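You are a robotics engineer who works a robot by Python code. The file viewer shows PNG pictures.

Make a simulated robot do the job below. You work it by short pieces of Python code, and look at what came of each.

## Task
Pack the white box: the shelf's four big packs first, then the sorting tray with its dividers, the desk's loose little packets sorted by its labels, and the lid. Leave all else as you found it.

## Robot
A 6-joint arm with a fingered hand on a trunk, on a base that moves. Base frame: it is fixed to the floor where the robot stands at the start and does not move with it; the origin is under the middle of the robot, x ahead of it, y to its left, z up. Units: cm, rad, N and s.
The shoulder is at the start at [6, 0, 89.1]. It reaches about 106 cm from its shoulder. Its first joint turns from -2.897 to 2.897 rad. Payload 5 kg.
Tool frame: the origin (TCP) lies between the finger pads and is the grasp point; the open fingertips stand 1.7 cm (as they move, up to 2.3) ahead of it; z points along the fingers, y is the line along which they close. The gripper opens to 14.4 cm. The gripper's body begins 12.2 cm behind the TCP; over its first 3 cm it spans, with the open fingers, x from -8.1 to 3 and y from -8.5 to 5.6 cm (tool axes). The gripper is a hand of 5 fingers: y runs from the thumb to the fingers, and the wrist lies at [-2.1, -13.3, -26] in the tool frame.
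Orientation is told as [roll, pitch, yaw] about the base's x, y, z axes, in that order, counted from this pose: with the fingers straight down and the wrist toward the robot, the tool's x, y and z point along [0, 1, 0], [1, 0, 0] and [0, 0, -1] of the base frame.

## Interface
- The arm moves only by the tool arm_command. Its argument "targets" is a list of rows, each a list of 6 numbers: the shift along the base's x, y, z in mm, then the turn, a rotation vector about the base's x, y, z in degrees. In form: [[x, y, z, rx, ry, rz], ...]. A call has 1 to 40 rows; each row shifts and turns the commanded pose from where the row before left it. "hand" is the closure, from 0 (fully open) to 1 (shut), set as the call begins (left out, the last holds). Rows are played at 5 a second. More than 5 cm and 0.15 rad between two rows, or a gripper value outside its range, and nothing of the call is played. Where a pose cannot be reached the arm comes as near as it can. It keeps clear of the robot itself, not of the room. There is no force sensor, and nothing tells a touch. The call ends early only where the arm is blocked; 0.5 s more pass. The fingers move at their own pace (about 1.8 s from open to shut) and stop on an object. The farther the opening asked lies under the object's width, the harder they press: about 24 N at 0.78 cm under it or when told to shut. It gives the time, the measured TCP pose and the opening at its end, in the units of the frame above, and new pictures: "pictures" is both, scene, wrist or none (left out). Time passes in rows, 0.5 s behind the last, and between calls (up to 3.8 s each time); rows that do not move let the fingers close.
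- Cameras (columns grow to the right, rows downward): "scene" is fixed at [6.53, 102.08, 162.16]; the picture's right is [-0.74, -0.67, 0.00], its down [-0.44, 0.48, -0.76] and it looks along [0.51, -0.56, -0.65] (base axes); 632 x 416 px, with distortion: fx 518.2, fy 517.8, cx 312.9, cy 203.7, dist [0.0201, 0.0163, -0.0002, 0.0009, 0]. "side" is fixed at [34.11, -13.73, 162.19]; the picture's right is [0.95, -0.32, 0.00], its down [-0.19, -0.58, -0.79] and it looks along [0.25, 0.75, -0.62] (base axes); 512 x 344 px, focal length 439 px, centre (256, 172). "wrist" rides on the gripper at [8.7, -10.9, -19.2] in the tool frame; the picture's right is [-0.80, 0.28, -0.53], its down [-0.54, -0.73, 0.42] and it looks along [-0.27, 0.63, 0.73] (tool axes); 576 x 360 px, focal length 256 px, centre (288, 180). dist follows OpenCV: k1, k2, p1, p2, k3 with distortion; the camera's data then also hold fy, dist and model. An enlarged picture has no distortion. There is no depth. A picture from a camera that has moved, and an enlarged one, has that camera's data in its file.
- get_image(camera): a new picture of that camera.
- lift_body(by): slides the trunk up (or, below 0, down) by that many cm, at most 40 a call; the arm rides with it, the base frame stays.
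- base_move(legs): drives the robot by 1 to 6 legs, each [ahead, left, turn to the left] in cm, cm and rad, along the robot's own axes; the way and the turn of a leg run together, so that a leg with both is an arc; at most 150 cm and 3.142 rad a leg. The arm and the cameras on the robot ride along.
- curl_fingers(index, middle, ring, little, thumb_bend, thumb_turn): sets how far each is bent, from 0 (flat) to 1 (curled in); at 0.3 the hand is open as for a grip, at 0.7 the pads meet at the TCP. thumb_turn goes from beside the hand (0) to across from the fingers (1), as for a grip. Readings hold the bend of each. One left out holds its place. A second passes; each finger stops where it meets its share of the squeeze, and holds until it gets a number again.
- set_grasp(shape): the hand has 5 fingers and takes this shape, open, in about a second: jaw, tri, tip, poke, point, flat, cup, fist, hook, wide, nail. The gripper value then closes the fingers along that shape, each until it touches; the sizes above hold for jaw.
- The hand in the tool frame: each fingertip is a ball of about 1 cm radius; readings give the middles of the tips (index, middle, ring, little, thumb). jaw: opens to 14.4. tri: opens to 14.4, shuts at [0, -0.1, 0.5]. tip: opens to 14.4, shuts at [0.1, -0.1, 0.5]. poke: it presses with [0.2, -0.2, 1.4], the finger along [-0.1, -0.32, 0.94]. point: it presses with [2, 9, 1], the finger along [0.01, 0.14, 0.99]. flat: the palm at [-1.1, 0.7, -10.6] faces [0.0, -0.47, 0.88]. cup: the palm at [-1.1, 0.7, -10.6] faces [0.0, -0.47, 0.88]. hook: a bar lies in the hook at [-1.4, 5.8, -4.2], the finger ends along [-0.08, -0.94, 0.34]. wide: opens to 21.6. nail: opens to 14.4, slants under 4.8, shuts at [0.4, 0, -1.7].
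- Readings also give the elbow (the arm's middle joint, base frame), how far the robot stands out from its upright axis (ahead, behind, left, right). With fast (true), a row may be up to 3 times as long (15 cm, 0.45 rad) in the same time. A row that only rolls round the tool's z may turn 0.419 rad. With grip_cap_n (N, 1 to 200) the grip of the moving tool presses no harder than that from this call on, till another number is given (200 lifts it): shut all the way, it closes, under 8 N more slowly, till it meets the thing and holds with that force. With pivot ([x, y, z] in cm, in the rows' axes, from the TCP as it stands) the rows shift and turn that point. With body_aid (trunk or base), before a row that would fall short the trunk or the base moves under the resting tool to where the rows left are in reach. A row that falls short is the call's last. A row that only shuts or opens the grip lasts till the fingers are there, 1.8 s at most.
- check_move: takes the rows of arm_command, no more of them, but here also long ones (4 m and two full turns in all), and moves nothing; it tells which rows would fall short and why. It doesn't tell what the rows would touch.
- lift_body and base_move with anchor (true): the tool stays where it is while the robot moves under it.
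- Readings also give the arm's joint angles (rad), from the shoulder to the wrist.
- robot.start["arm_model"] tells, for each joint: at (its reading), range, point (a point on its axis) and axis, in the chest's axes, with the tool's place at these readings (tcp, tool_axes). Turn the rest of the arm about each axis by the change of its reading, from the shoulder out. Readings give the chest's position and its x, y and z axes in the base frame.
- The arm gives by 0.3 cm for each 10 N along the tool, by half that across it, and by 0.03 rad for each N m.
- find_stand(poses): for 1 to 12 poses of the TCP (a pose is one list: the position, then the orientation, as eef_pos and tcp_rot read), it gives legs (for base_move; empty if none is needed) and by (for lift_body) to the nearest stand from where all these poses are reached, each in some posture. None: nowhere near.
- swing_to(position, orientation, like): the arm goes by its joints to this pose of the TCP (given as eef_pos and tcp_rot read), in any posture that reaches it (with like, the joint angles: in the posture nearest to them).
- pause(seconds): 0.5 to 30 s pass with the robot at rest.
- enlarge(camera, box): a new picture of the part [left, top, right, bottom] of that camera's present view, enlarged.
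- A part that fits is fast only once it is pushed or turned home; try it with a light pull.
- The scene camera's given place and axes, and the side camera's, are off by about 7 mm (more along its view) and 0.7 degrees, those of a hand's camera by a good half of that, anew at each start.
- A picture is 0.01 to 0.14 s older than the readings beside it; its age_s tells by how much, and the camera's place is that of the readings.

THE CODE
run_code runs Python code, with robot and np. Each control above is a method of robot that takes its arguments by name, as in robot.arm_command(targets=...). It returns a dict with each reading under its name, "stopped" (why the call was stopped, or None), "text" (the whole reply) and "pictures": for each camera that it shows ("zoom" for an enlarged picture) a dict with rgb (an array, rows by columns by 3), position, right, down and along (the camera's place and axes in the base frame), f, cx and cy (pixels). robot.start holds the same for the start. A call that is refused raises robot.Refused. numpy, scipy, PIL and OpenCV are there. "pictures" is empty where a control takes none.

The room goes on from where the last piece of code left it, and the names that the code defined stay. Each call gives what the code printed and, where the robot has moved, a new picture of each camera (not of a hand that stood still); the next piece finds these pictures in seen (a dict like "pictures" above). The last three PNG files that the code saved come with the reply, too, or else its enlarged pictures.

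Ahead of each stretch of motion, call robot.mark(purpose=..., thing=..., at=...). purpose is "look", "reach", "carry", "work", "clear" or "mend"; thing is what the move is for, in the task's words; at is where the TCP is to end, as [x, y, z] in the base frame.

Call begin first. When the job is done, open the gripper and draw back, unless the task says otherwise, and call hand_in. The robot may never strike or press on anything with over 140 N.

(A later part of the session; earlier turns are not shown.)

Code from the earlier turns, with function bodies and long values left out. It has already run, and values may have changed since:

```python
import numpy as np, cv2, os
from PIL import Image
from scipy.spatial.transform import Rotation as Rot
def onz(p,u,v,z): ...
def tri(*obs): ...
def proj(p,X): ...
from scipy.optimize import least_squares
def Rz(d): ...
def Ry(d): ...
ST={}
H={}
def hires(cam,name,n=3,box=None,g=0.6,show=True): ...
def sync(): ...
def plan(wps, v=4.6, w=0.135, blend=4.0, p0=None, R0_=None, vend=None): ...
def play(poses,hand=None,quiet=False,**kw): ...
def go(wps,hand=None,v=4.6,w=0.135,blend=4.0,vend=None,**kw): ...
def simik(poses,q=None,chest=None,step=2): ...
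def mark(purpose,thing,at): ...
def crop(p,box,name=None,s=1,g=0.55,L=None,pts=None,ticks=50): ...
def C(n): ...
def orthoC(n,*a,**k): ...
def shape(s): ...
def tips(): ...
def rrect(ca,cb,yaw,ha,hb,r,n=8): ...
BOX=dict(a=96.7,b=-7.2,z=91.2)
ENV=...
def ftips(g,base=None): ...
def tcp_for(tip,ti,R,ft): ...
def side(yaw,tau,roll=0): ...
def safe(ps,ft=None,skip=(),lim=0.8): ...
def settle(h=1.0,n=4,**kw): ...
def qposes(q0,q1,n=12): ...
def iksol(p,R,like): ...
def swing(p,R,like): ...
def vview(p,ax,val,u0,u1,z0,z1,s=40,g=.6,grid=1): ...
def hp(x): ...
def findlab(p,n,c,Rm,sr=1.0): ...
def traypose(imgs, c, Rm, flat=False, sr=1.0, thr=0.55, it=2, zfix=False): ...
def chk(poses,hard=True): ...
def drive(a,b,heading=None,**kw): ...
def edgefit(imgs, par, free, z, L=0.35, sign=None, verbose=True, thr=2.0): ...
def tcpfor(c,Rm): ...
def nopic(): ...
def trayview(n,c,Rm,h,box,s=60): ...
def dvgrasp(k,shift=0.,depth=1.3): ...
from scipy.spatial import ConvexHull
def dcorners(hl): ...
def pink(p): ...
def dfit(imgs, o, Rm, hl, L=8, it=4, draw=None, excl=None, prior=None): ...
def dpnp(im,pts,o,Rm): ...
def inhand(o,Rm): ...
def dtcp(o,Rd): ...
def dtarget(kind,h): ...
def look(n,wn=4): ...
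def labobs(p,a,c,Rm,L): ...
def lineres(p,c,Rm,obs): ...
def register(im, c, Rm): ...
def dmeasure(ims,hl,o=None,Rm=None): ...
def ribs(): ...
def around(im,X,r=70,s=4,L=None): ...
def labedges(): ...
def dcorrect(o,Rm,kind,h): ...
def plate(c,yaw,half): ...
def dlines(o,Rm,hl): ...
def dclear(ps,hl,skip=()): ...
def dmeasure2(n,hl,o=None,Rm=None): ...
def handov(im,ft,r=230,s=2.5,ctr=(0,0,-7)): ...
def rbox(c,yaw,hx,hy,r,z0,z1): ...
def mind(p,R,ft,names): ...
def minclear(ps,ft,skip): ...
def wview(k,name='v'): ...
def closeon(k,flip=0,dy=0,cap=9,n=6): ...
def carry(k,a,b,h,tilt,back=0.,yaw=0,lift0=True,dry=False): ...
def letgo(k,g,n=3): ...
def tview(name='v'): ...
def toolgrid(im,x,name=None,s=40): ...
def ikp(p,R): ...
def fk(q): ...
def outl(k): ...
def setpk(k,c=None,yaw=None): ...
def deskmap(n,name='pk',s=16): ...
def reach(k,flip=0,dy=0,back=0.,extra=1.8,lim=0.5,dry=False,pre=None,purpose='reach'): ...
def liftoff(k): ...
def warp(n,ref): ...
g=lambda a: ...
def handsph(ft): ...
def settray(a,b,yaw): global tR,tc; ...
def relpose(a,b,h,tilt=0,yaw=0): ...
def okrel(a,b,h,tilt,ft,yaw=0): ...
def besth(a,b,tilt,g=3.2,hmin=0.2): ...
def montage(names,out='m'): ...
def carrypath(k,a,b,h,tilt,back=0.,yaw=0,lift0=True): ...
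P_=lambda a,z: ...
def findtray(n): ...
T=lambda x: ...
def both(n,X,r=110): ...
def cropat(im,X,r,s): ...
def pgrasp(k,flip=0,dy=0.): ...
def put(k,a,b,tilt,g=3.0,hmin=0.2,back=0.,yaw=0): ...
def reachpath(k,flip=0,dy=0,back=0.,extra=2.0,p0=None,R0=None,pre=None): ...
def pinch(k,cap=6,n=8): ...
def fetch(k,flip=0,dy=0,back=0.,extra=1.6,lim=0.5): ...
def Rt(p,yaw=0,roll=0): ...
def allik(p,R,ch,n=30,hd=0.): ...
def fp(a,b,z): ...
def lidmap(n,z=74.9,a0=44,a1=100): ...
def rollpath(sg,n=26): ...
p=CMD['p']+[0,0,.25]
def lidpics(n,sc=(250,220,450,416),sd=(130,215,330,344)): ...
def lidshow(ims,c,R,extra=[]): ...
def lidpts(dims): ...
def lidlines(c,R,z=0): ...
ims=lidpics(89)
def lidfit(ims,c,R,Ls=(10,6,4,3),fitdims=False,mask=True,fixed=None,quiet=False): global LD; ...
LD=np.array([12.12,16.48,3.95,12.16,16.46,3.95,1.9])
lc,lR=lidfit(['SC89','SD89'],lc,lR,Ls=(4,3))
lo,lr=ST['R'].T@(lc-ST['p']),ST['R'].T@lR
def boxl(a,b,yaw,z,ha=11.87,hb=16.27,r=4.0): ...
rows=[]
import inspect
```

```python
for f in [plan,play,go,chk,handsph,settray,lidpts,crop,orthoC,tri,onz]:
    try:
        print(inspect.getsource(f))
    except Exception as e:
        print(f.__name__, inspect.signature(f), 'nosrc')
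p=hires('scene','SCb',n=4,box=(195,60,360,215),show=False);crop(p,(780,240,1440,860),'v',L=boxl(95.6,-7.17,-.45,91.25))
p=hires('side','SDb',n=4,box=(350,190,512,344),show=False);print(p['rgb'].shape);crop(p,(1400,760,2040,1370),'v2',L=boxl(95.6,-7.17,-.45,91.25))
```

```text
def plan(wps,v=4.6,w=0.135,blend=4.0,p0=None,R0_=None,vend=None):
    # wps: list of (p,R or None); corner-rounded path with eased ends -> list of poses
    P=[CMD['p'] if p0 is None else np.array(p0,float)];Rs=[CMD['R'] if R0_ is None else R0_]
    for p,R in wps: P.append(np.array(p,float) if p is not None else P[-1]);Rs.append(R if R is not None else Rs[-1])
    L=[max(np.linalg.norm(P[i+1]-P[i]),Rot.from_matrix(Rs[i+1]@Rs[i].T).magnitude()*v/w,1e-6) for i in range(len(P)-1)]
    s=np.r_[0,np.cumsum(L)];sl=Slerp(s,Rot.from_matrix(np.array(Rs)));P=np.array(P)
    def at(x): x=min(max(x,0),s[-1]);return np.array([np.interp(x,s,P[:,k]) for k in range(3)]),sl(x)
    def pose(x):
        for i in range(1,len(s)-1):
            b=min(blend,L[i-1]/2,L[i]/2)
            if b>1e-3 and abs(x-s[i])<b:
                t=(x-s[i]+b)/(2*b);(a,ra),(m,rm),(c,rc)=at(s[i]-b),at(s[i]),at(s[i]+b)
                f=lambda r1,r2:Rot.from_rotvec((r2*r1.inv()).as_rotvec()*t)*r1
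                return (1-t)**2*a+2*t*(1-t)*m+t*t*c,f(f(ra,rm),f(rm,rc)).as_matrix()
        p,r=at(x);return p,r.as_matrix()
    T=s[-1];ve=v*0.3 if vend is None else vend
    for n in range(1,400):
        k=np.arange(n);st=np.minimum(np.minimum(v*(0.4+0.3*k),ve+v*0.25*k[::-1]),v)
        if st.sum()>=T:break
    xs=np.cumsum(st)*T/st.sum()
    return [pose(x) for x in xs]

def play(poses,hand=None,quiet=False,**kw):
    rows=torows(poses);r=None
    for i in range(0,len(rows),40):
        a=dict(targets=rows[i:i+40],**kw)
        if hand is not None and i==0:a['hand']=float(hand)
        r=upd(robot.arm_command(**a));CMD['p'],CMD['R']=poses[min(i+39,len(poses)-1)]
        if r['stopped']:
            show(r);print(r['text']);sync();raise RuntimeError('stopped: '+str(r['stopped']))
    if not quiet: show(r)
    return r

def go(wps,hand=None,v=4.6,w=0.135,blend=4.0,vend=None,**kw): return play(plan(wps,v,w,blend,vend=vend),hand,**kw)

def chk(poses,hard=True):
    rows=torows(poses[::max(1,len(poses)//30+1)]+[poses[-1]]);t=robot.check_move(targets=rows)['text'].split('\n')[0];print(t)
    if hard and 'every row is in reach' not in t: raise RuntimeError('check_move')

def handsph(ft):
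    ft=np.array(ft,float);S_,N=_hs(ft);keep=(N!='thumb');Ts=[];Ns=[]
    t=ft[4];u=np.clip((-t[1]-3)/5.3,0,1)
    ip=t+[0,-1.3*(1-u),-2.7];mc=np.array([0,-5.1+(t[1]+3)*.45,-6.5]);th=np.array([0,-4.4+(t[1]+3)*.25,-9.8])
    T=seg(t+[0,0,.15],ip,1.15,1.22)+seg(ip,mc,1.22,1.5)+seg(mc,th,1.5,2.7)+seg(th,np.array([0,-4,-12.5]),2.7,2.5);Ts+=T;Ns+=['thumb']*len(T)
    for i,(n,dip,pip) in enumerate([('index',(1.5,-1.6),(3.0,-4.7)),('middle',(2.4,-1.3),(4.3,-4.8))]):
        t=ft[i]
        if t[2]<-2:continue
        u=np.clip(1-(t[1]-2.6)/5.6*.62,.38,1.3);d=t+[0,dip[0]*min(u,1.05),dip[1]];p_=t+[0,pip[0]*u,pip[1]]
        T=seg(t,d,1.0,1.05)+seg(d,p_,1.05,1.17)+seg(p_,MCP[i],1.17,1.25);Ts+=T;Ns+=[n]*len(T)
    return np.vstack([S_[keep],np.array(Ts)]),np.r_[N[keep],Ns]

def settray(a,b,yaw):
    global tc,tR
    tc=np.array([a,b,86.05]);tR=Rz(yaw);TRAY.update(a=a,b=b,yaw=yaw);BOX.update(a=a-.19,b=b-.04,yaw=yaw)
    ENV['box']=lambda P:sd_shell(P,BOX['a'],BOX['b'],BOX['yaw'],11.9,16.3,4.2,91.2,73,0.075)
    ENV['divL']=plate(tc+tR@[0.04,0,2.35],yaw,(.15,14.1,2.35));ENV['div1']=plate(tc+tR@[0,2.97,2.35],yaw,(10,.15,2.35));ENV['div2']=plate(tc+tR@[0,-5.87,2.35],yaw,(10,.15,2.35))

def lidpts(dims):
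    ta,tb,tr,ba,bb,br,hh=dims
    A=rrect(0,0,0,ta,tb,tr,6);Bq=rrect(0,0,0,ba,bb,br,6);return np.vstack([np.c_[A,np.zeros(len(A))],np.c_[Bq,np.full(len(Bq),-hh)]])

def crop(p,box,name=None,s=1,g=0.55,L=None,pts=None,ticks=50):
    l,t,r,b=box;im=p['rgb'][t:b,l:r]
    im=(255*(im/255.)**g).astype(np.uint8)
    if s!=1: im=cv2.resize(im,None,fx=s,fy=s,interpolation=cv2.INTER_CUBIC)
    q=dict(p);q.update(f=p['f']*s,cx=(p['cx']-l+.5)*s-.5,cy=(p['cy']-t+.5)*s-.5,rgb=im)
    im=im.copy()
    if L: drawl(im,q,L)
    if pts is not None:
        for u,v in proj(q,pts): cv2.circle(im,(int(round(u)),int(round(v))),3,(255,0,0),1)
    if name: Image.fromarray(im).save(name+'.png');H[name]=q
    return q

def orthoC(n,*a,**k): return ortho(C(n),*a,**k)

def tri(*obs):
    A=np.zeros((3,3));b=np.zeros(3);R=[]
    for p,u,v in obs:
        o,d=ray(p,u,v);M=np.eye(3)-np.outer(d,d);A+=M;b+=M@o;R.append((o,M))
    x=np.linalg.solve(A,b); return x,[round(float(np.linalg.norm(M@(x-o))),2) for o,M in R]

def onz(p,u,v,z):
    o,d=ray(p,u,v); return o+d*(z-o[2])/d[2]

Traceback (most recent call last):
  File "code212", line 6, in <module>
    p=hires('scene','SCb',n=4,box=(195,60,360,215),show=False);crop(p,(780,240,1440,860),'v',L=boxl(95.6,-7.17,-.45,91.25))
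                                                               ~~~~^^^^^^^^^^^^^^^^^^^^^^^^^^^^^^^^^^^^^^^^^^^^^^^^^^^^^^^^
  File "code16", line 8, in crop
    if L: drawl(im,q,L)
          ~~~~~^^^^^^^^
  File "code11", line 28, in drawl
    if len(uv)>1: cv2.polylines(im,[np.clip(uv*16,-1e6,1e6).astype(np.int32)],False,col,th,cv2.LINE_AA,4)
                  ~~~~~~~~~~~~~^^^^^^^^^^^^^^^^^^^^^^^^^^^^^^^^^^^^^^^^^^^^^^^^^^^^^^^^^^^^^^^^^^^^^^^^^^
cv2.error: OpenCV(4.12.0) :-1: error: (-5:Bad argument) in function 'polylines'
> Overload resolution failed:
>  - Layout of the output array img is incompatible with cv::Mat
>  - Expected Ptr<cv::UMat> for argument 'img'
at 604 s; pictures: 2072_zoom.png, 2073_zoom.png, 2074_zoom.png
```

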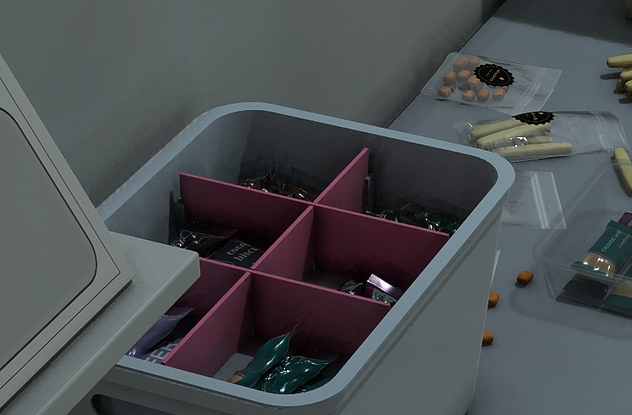

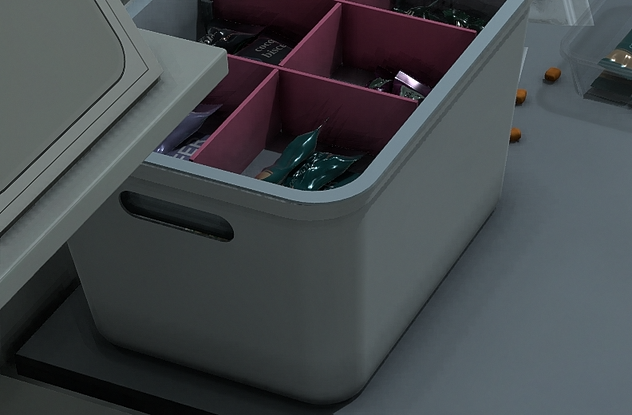

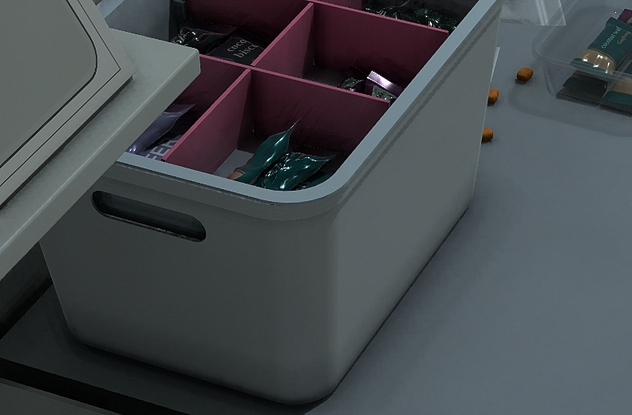

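```python
p=C('SCb');print(p['rgb'].shape);crop(p,(0,0,*p['rgb'].shape[1::-1]),'v',s=1.5,L=boxl(95.6,-7.17,-.45,91.25))
p=hires('side','SDb',n=4,box=(350,190,512,344),show=False);p=C('SDb');print(p['rgb'].shape);crop(p,(0,0,*p['rgb'].shape[1::-1]),'v2',s=1.5,L=boxl(95.6,-7.17,-.45,91.25))
p=hires('wrist','Wb',n=2,show=False);crop(p,(0,0,*p['rgb'].shape[1::-1]),'v3',L=lidlines(lc,lR))
print(lc,ST['p']+ST['R']@lo)
```

```text
(619, 660, 3)
(616, 648, 3)
[58.4  30.17 80.54] [58.4  30.17 80.54]
at 604 s; pictures: v.png, v2.png, v3.png
```

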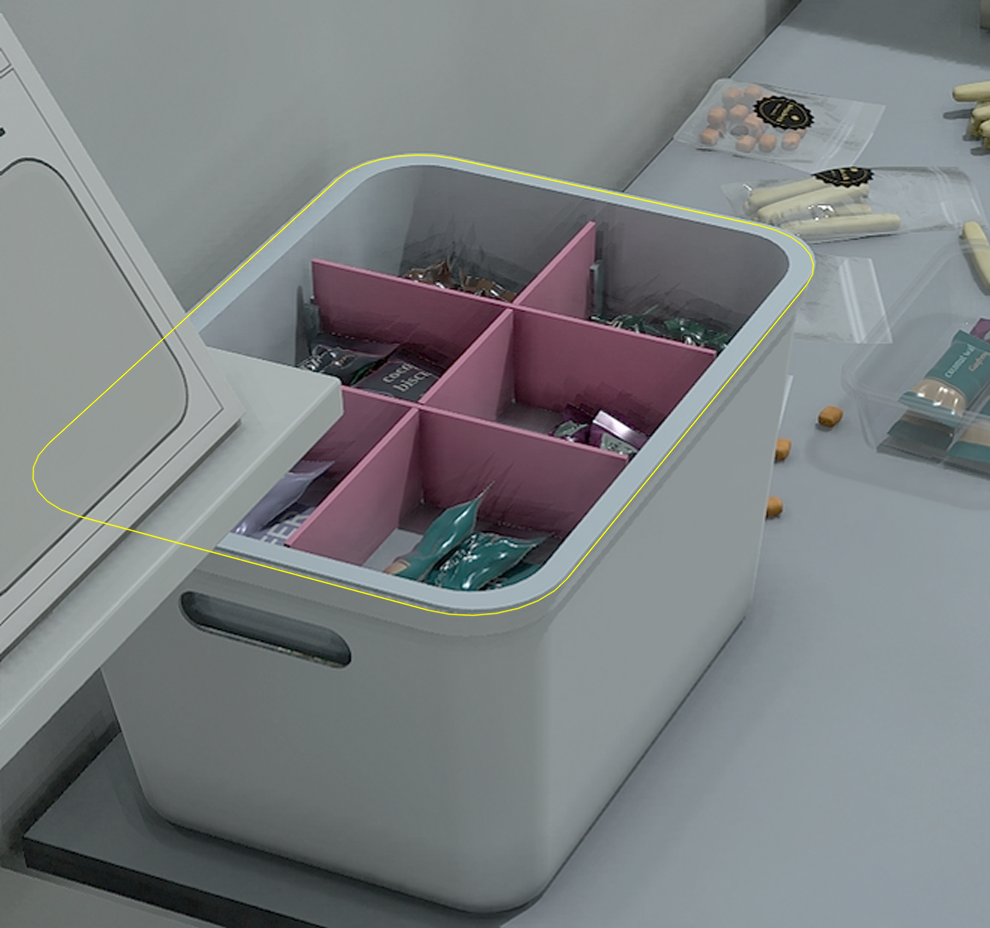

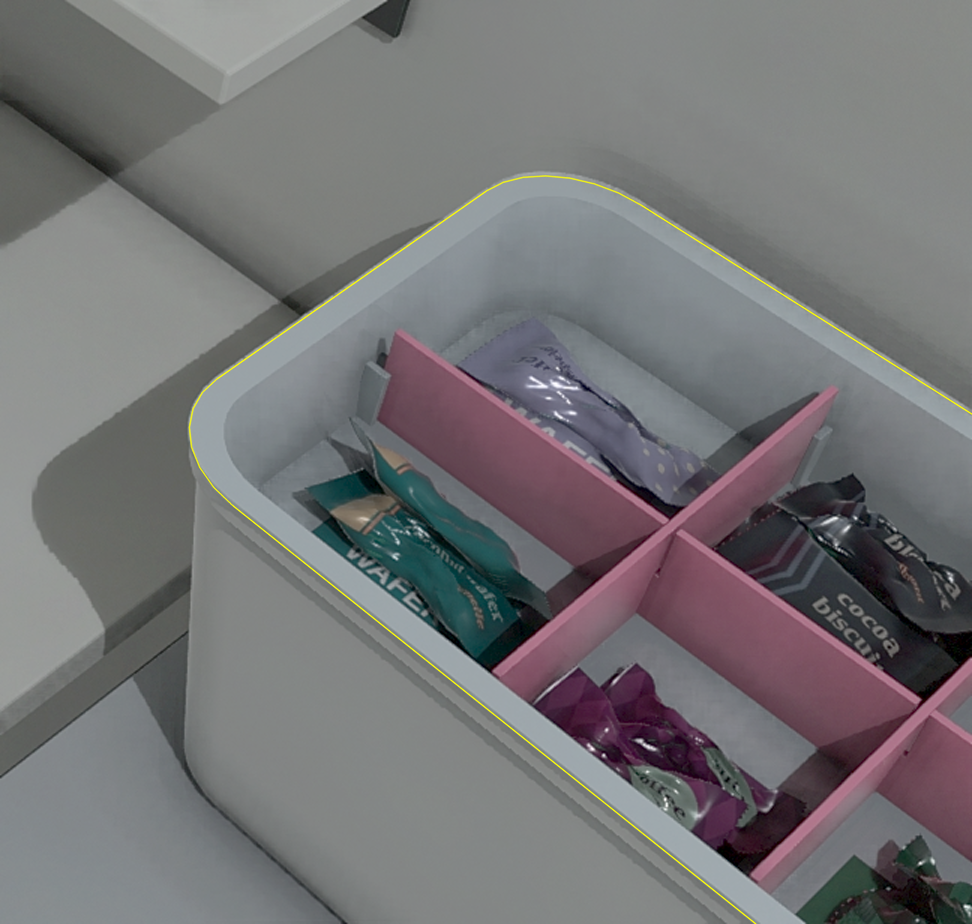

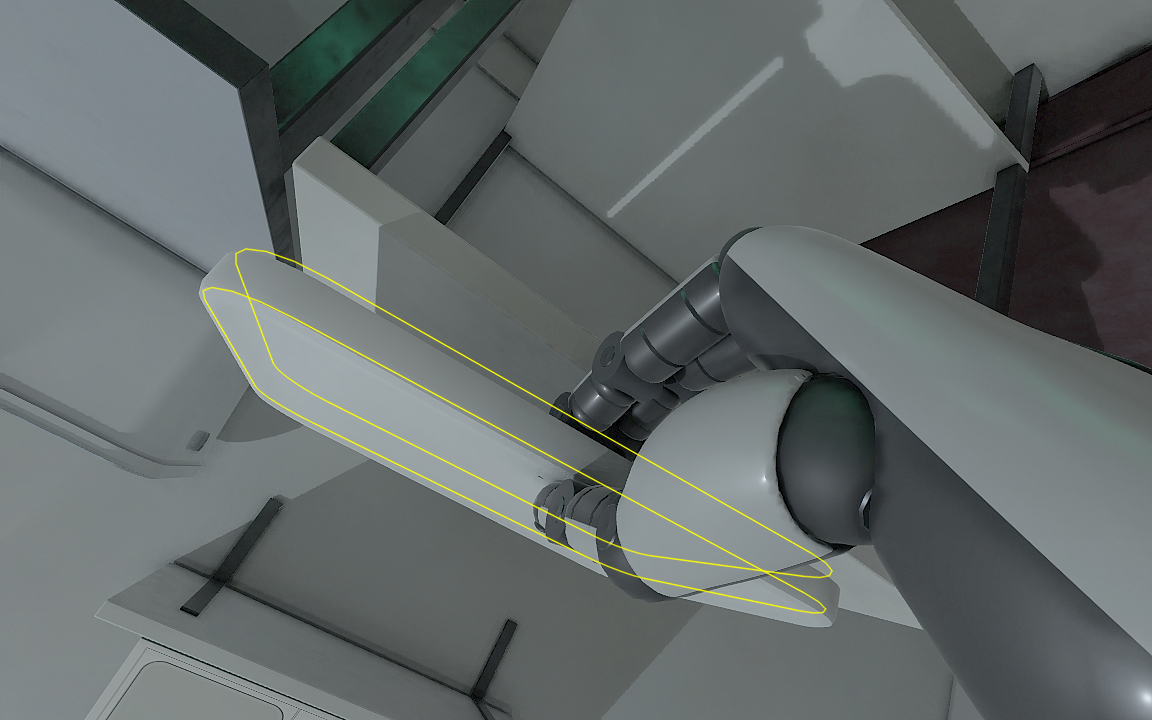

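```python
BX=np.array([95.6,-7.17]);BY=-0.45
BOX.update(a=BX[0],b=BX[1],yaw=BY)
def tool4lid(c,Rl):
    R=Rl@lr.T;return np.array(c,float)-R@lo,R
Rl0=Rz(BY)
ph,Rh=tool4lid([90.1,-7.13,94.8],Rl0);print(ph,Rh,Rot.from_matrix(Rh@ST['R'].T).as_rotvec(degrees=True))
def lidcloud():
    K=lidpts(LD);g_=np.array([[x,y,z] for x in np.linspace(-11,11,8) for y in np.linspace(-15,15,10) for z in(0,-.3)])
    A=rrect(0,0,0,12.16,16.46,3.95,6);E=[]
    for i in range(len(A)):
        for t in np.linspace(0,1,8,endpoint=False):
            q=A[i]+(A[(i+1)%len(A)]-A[i])*t;E+=[[*q,0],[*q,-1.9]]
    return np.vstack([g_,E])
LC=lidcloud()
def lidclear(ps):
    res={}
    for k,(p,R) in enumerate(ps):
        P=p+R@lo+LC@(R@lr).T
        for n,f in ENV.items():
            if n=='lid':continue
            d=float(f(P).min())
            if d<res.get(n,(6,))[0]:res[n]=(round(d,1),k)
    return res
sync()
ps=plan([((53,22,93),None),((63,1,97),Rh),((73,ph[1],96),Rh),(ph,Rh)],v=4.0,w=.1,blend=6)
print(len(ps));print(lidclear(ps));print(minclear(ps,ST['fingertips'],['lid']))
qs=simik(ps);chk(ps,False)
print([ (k,round(float(min(ENV['box'](p+R@lo+LC@(R@lr).T))),1)) for k,(p,R) in enumerate(ps)])
```

```text
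[80.07 -6.98 94.33] [[-0.04  0.24  0.97]
 [-1.    0.03 -0.05]
 [-0.04 -0.97  0.24]] [ 2.5   3.19 -2.94]
18
{'table': (5.6, 0), 'rack': (6.0, 0), 'box': (1.7, 17), 'tray': (1.4, 17), 'div1': (2.1, 17), 'ledge': (4.3, 12), 'sheet': (5.8, 11), 'div2': (2.2, 17), 'divL': (3.2, 17)}
{}
ik err 0.0 maxstep [0.22 0.18 0.   0.15 0.08 0.22 0.1 ] 
 end [-0.61 -0.05  0.    2.23 -1.93  0.68 -1.2 ] min [-1.58 -0.25  0.    1.7  -1.93  0.68 -1.45] max [-0.61  0.65  0.    2.37 -1.74  1.59 -1.2 ]
every row is in reach
[(0, 16.4), (1, 15.0), (2, 13.0), (3, 11.0), (4, 8.9), (5, 7.3), (6, 6.0), (7, 4.9), (8, 4.1), (9, 3.9), (10, 4.1), (11, 4.1), (12, 3.9), (13, 3.6), (14, 3.1), (15, 2.4), (16, 2.0), (17, 1.7)]
at 604 s; pictures: scene, wrist, side
```

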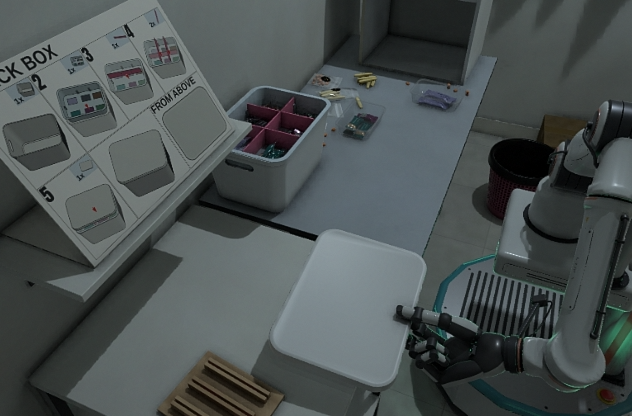

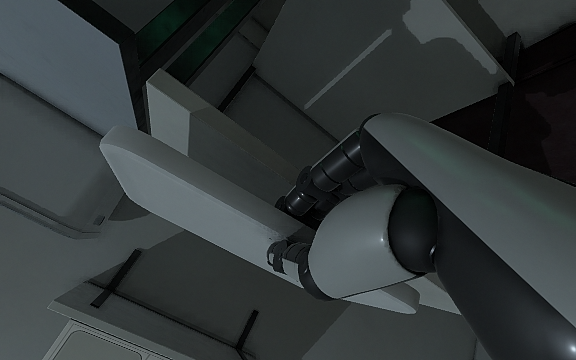

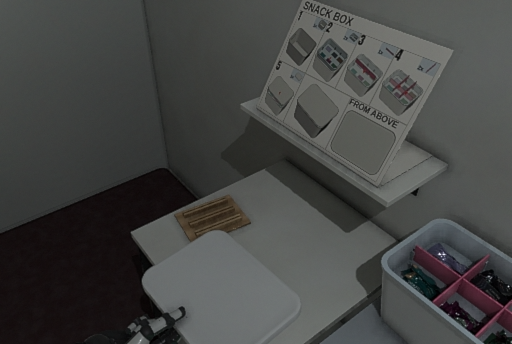

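```python
mark('carry','lid',ph)
play(ps)
lc=ST['p']+ST['R']@lo;lR=ST['R']@lr;print(lc,Rot.from_matrix(lR).as_euler('xyz',degrees=True),ST['opening'],ST['fingertips'])
ims=lidpics(20,sc=(195,60,380,215),sd=(330,190,512,344))
c2,R2=lidfit(ims[1:],lc,lR,Ls=(10,6,4,3))
lidshow(ims,c2,R2,boxl(*BX,BY,91.25))
```

```text
t 608.9 p [80.09 -6.94 94.38] err [0.02 0.03 0.05] rerr [ 0.14 -0.18 -0.36] open 0.0 q [-0.61 -0.05  0.    2.23 -1.93  0.69 -1.2 ] chest [ 14.58 -25.51  85.9 ] stopped None
[90.12 -7.16 94.88] [ 0.14 -0.18 -0.81] 0.0 [[  1.33   0.76   0.53]
 [ -1.08   0.81   0.52]
 [ -3.61  -0.61  -9.29]
 [ -5.34  -0.69 -10.02]
 [ -0.03  -1.26   0.39]]
{'SC20': (114, 0.46), 'SD20': (102, 0.38)} [90.02 -6.98 94.72] [-0.14 -0.09  0.3 ]
at 609 s; pictures: scene, wrist, side, v.png, v2.png, v3.png
```

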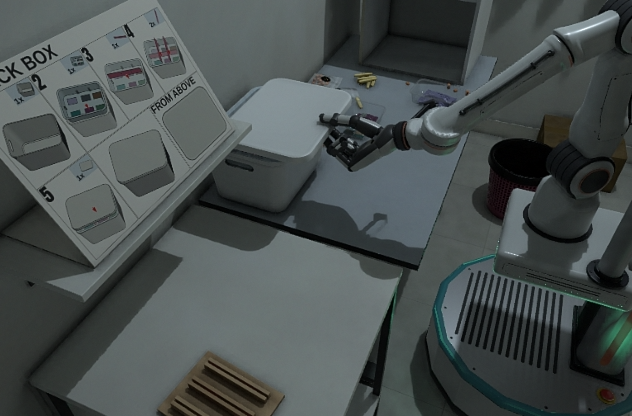

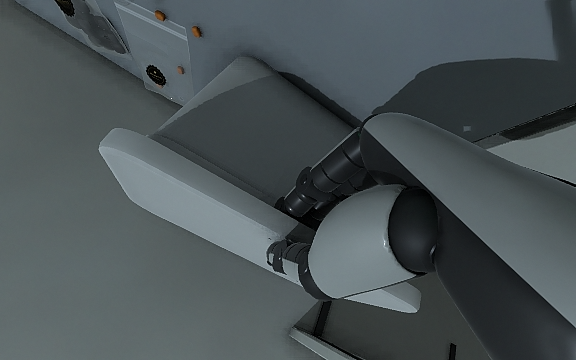

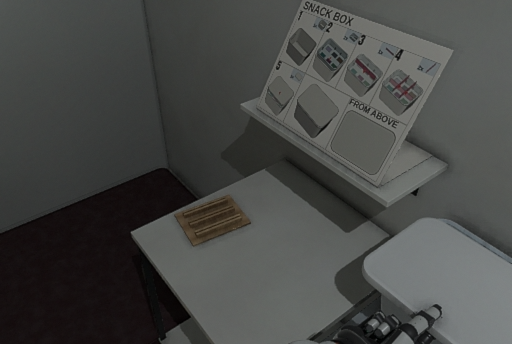

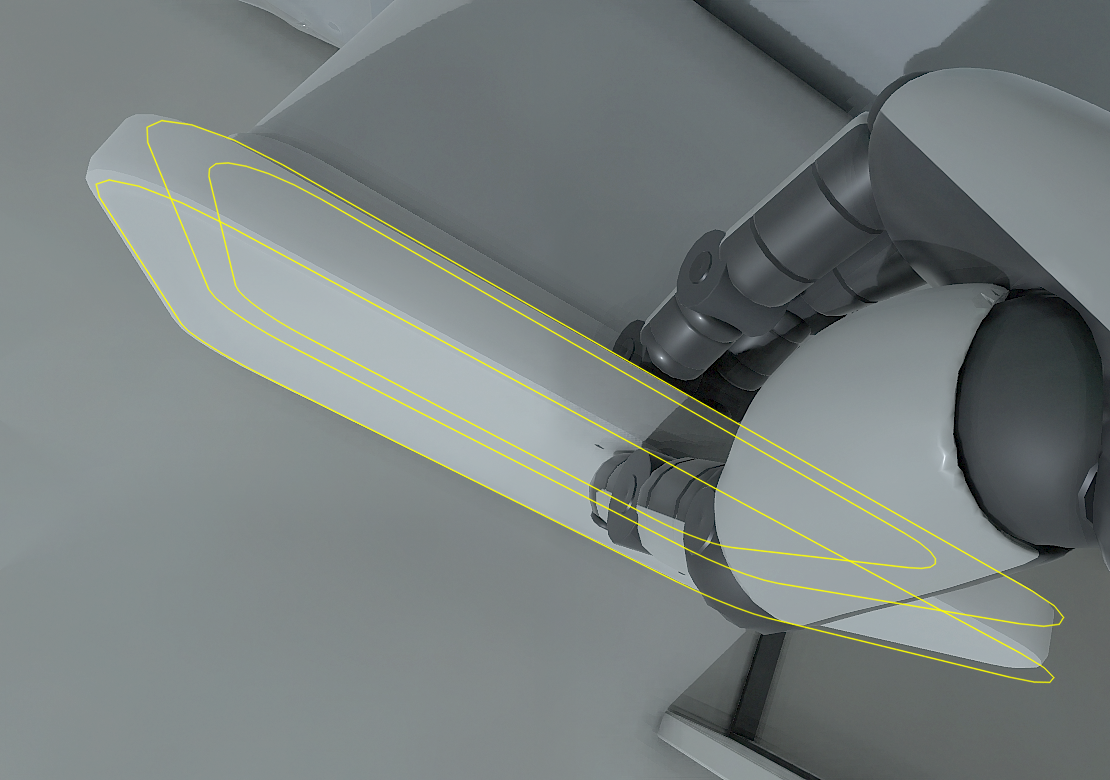

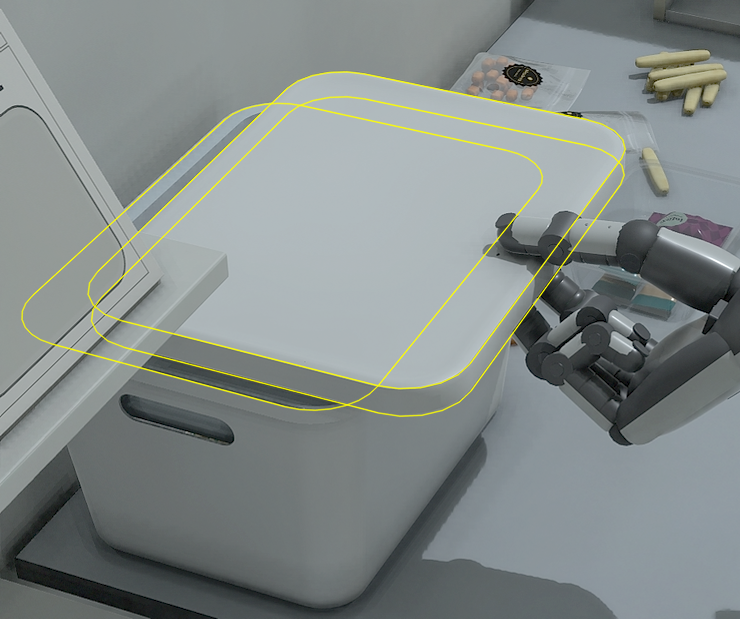

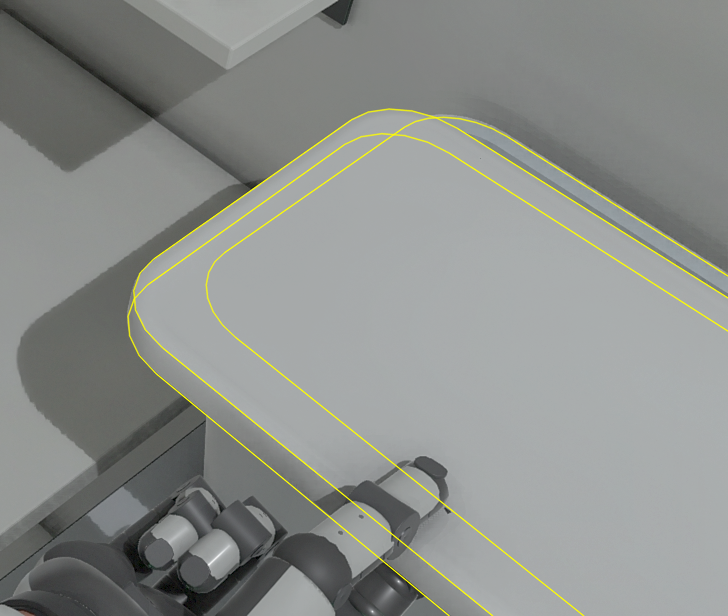

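```python
def hz(cam,name,box):
    hires(cam,name,n=6,box=box,show=False);return C(name)
p=hz('scene','Z1',(215,125,330,200))
print(p['rgb'].shape)
crop(p,(0,0,*p['rgb'].shape[1::-1]),'v',s=2,g=.5)
crop(p,(0,0,*p['rgb'].shape[1::-1]),'v2',s=2,g=.5,L=boxl(*BX,BY,91.25)+boxl(*BX,BY,90.15)+lidlines(c2,R2))
p=C('SDb');crop(p,(100,80,420,400),'v3',s=3.5,L=boxl(*BX,BY,91.25))
```

```text
(451, 691, 3)
at 609 s; pictures: v.png, v2.png, v3.png
```

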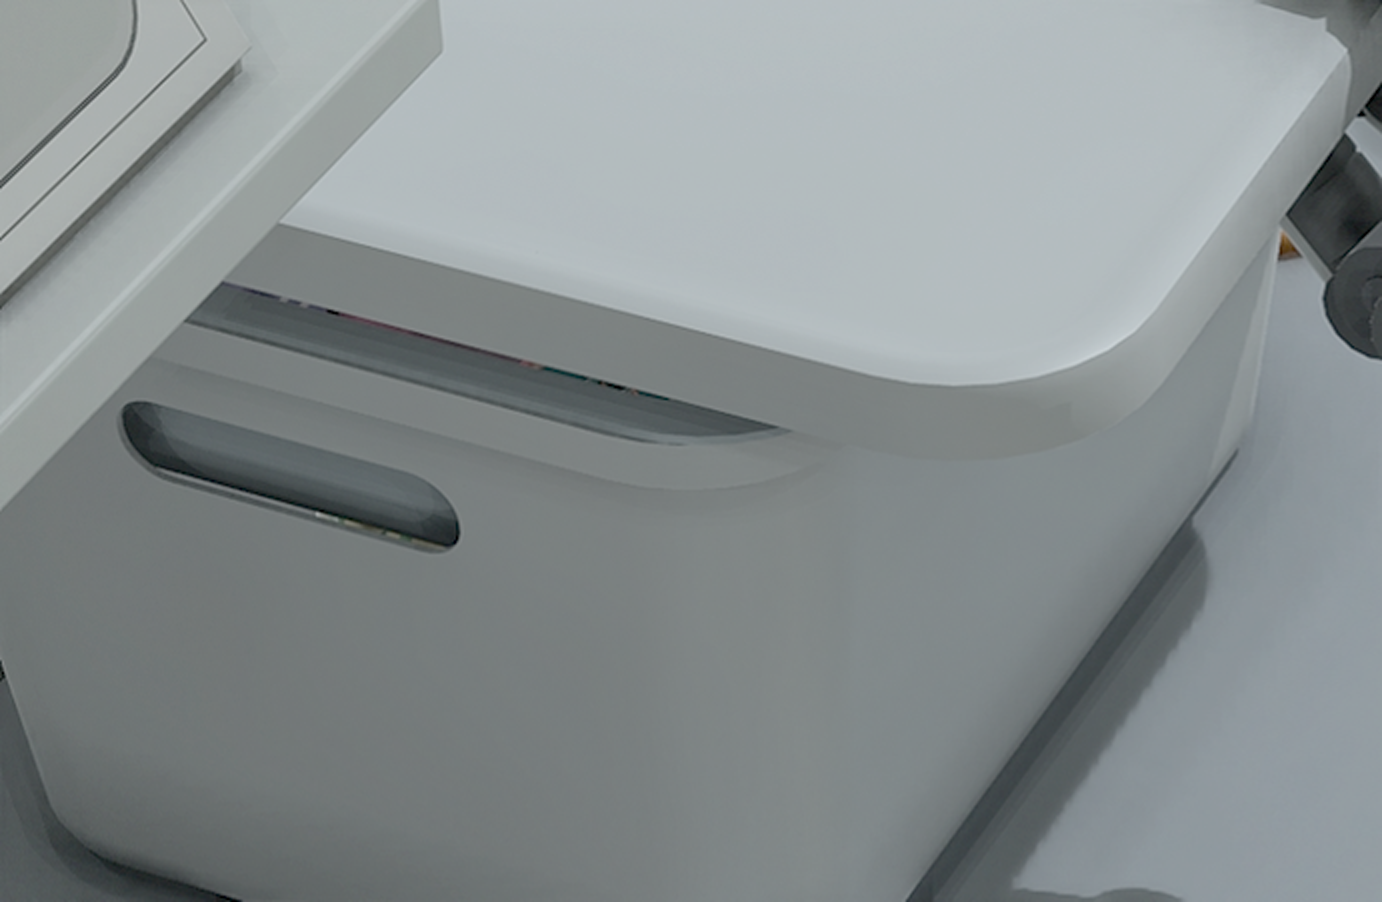

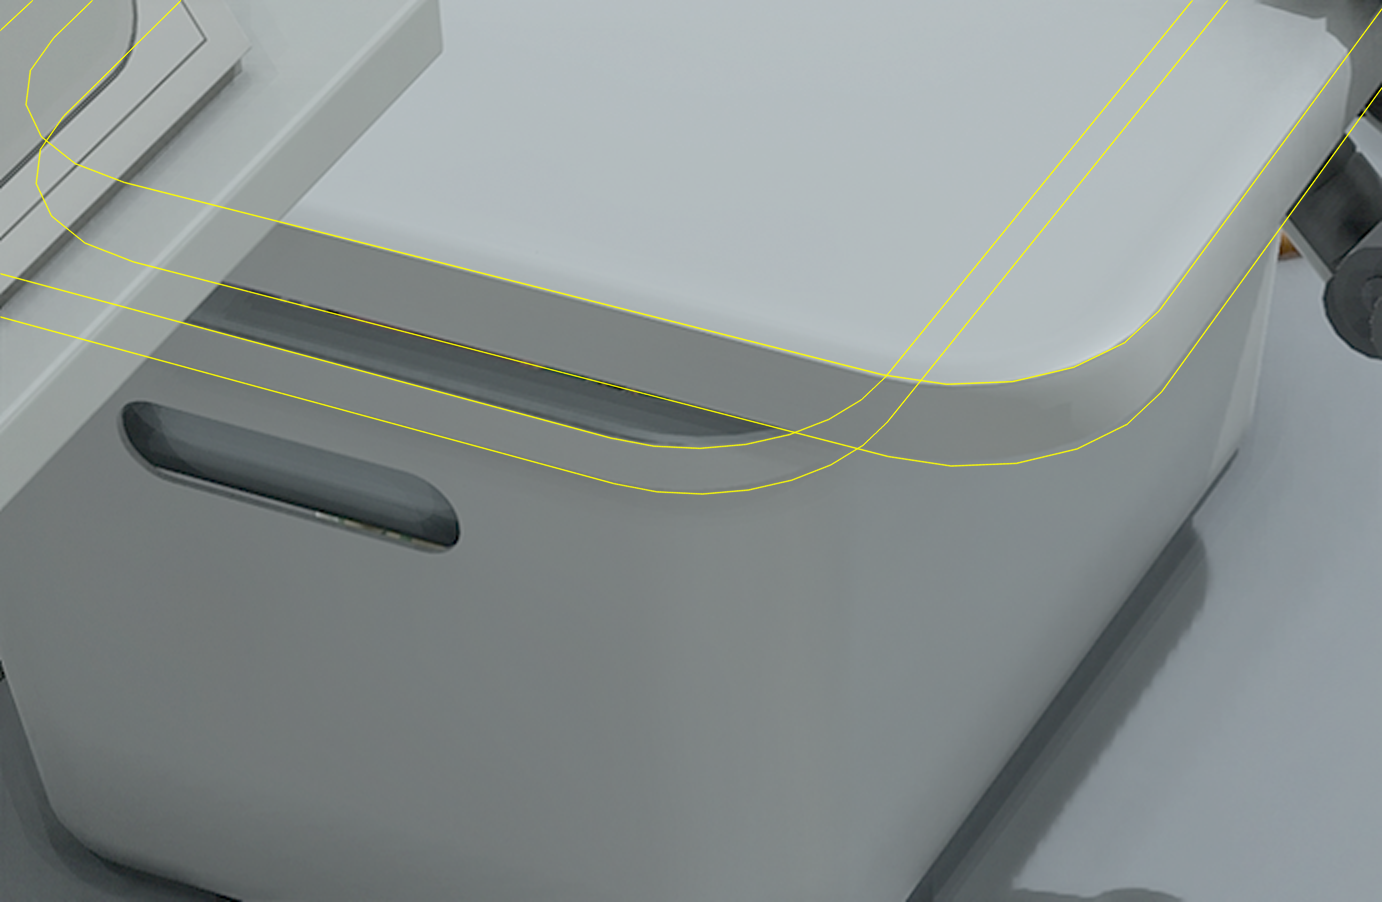

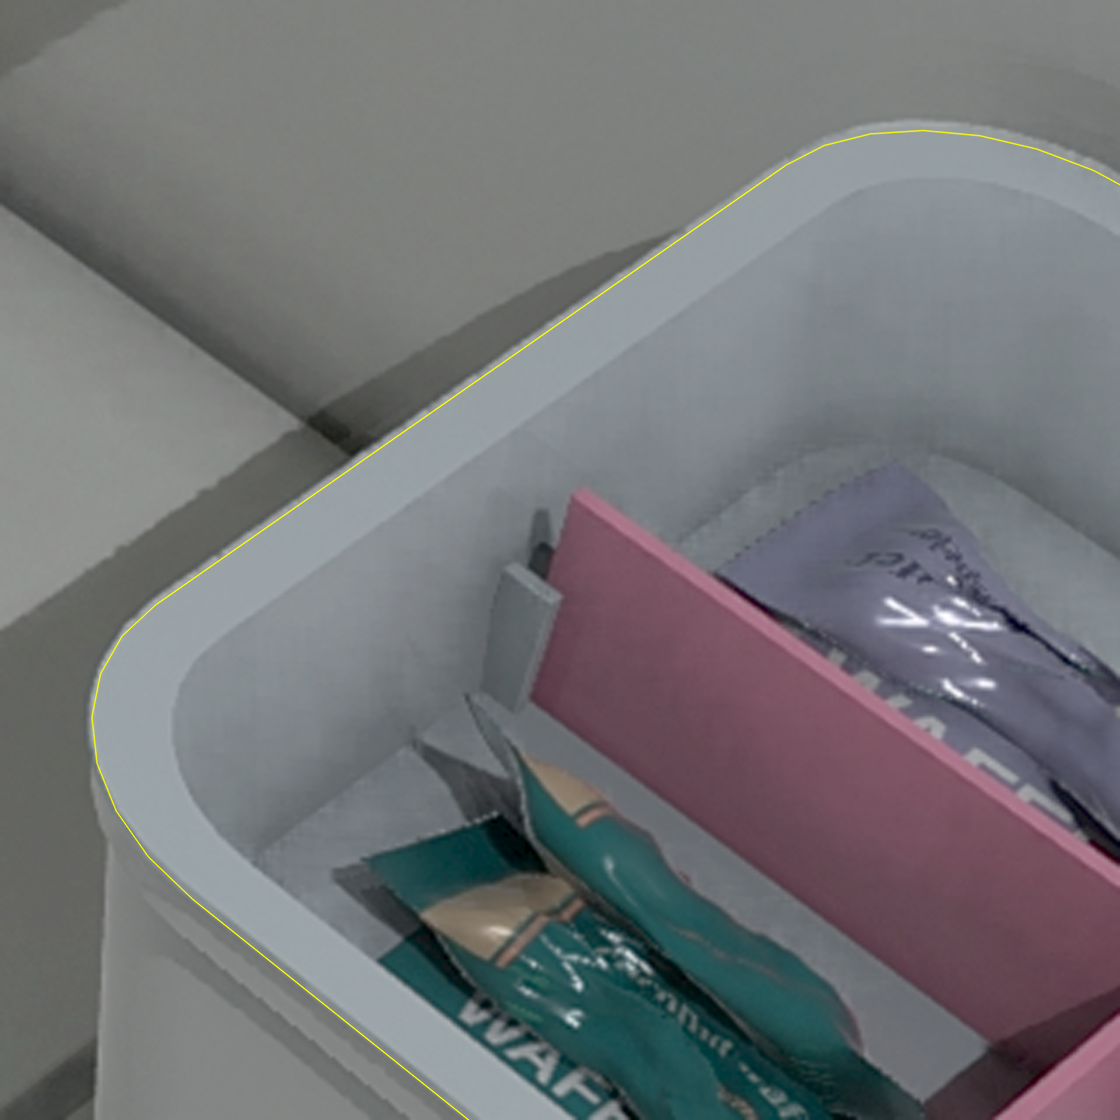

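```python
LDl=LD.copy()
try:
    for hh,z0 in((1.1,91.3),(1.2,91.4)):
        LD=np.array([11.87,16.27,4,11.87,16.27,4,hh])
        cb,Rb=lidfit(['SCb','SDb'],[95.6,-7.17,z0],Rz(-.45),Ls=(4,3,3),mask=False,fixed=lambda c,R:[R[2,0]*3000,R[2,1]*3000])
    LD=np.array([11.87,16.27,4,11.87,16.27,4,1.15])
    cb,Rb=lidfit(['SCb','SDb'],cb,Rb,Ls=(3,3),mask=False,fitdims=True,fixed=lambda c,R:[R[2,0]*3000,R[2,1]*3000])
    LB=LD.copy();LL=lidlines(cb,Rb)
finally:
    LD=LDl
p=C('SCb');crop(p,(120,80,580,460),'v',s=3,L=LL)
crop(p,(120,80,580,460),'v2',s=3)
p=C('SDb');crop(p,(100,80,648,616),'v3',s=2,L=LL)
```

```text
{'SCb': (112, 0.27), 'SDb': (123, 0.67)} [95.66 -7.13 91.38] [-0.01  0.   -0.54] 
{'SCb': (123, 0.61), 'SDb': (91, 0.06)} [95.57 -7.17 91.44] [ 0.15 -0.01 -0.37] 
{'SCb': (120, 0.24), 'SDb': (122, 0.09)} [95.46 -7.04 91.57] [ 0.    0.   -0.47] [11.86 16.09  3.76 11.61 16.21  3.96  1.29]
at 609 s; pictures: v.png, v2.png, v3.png
```

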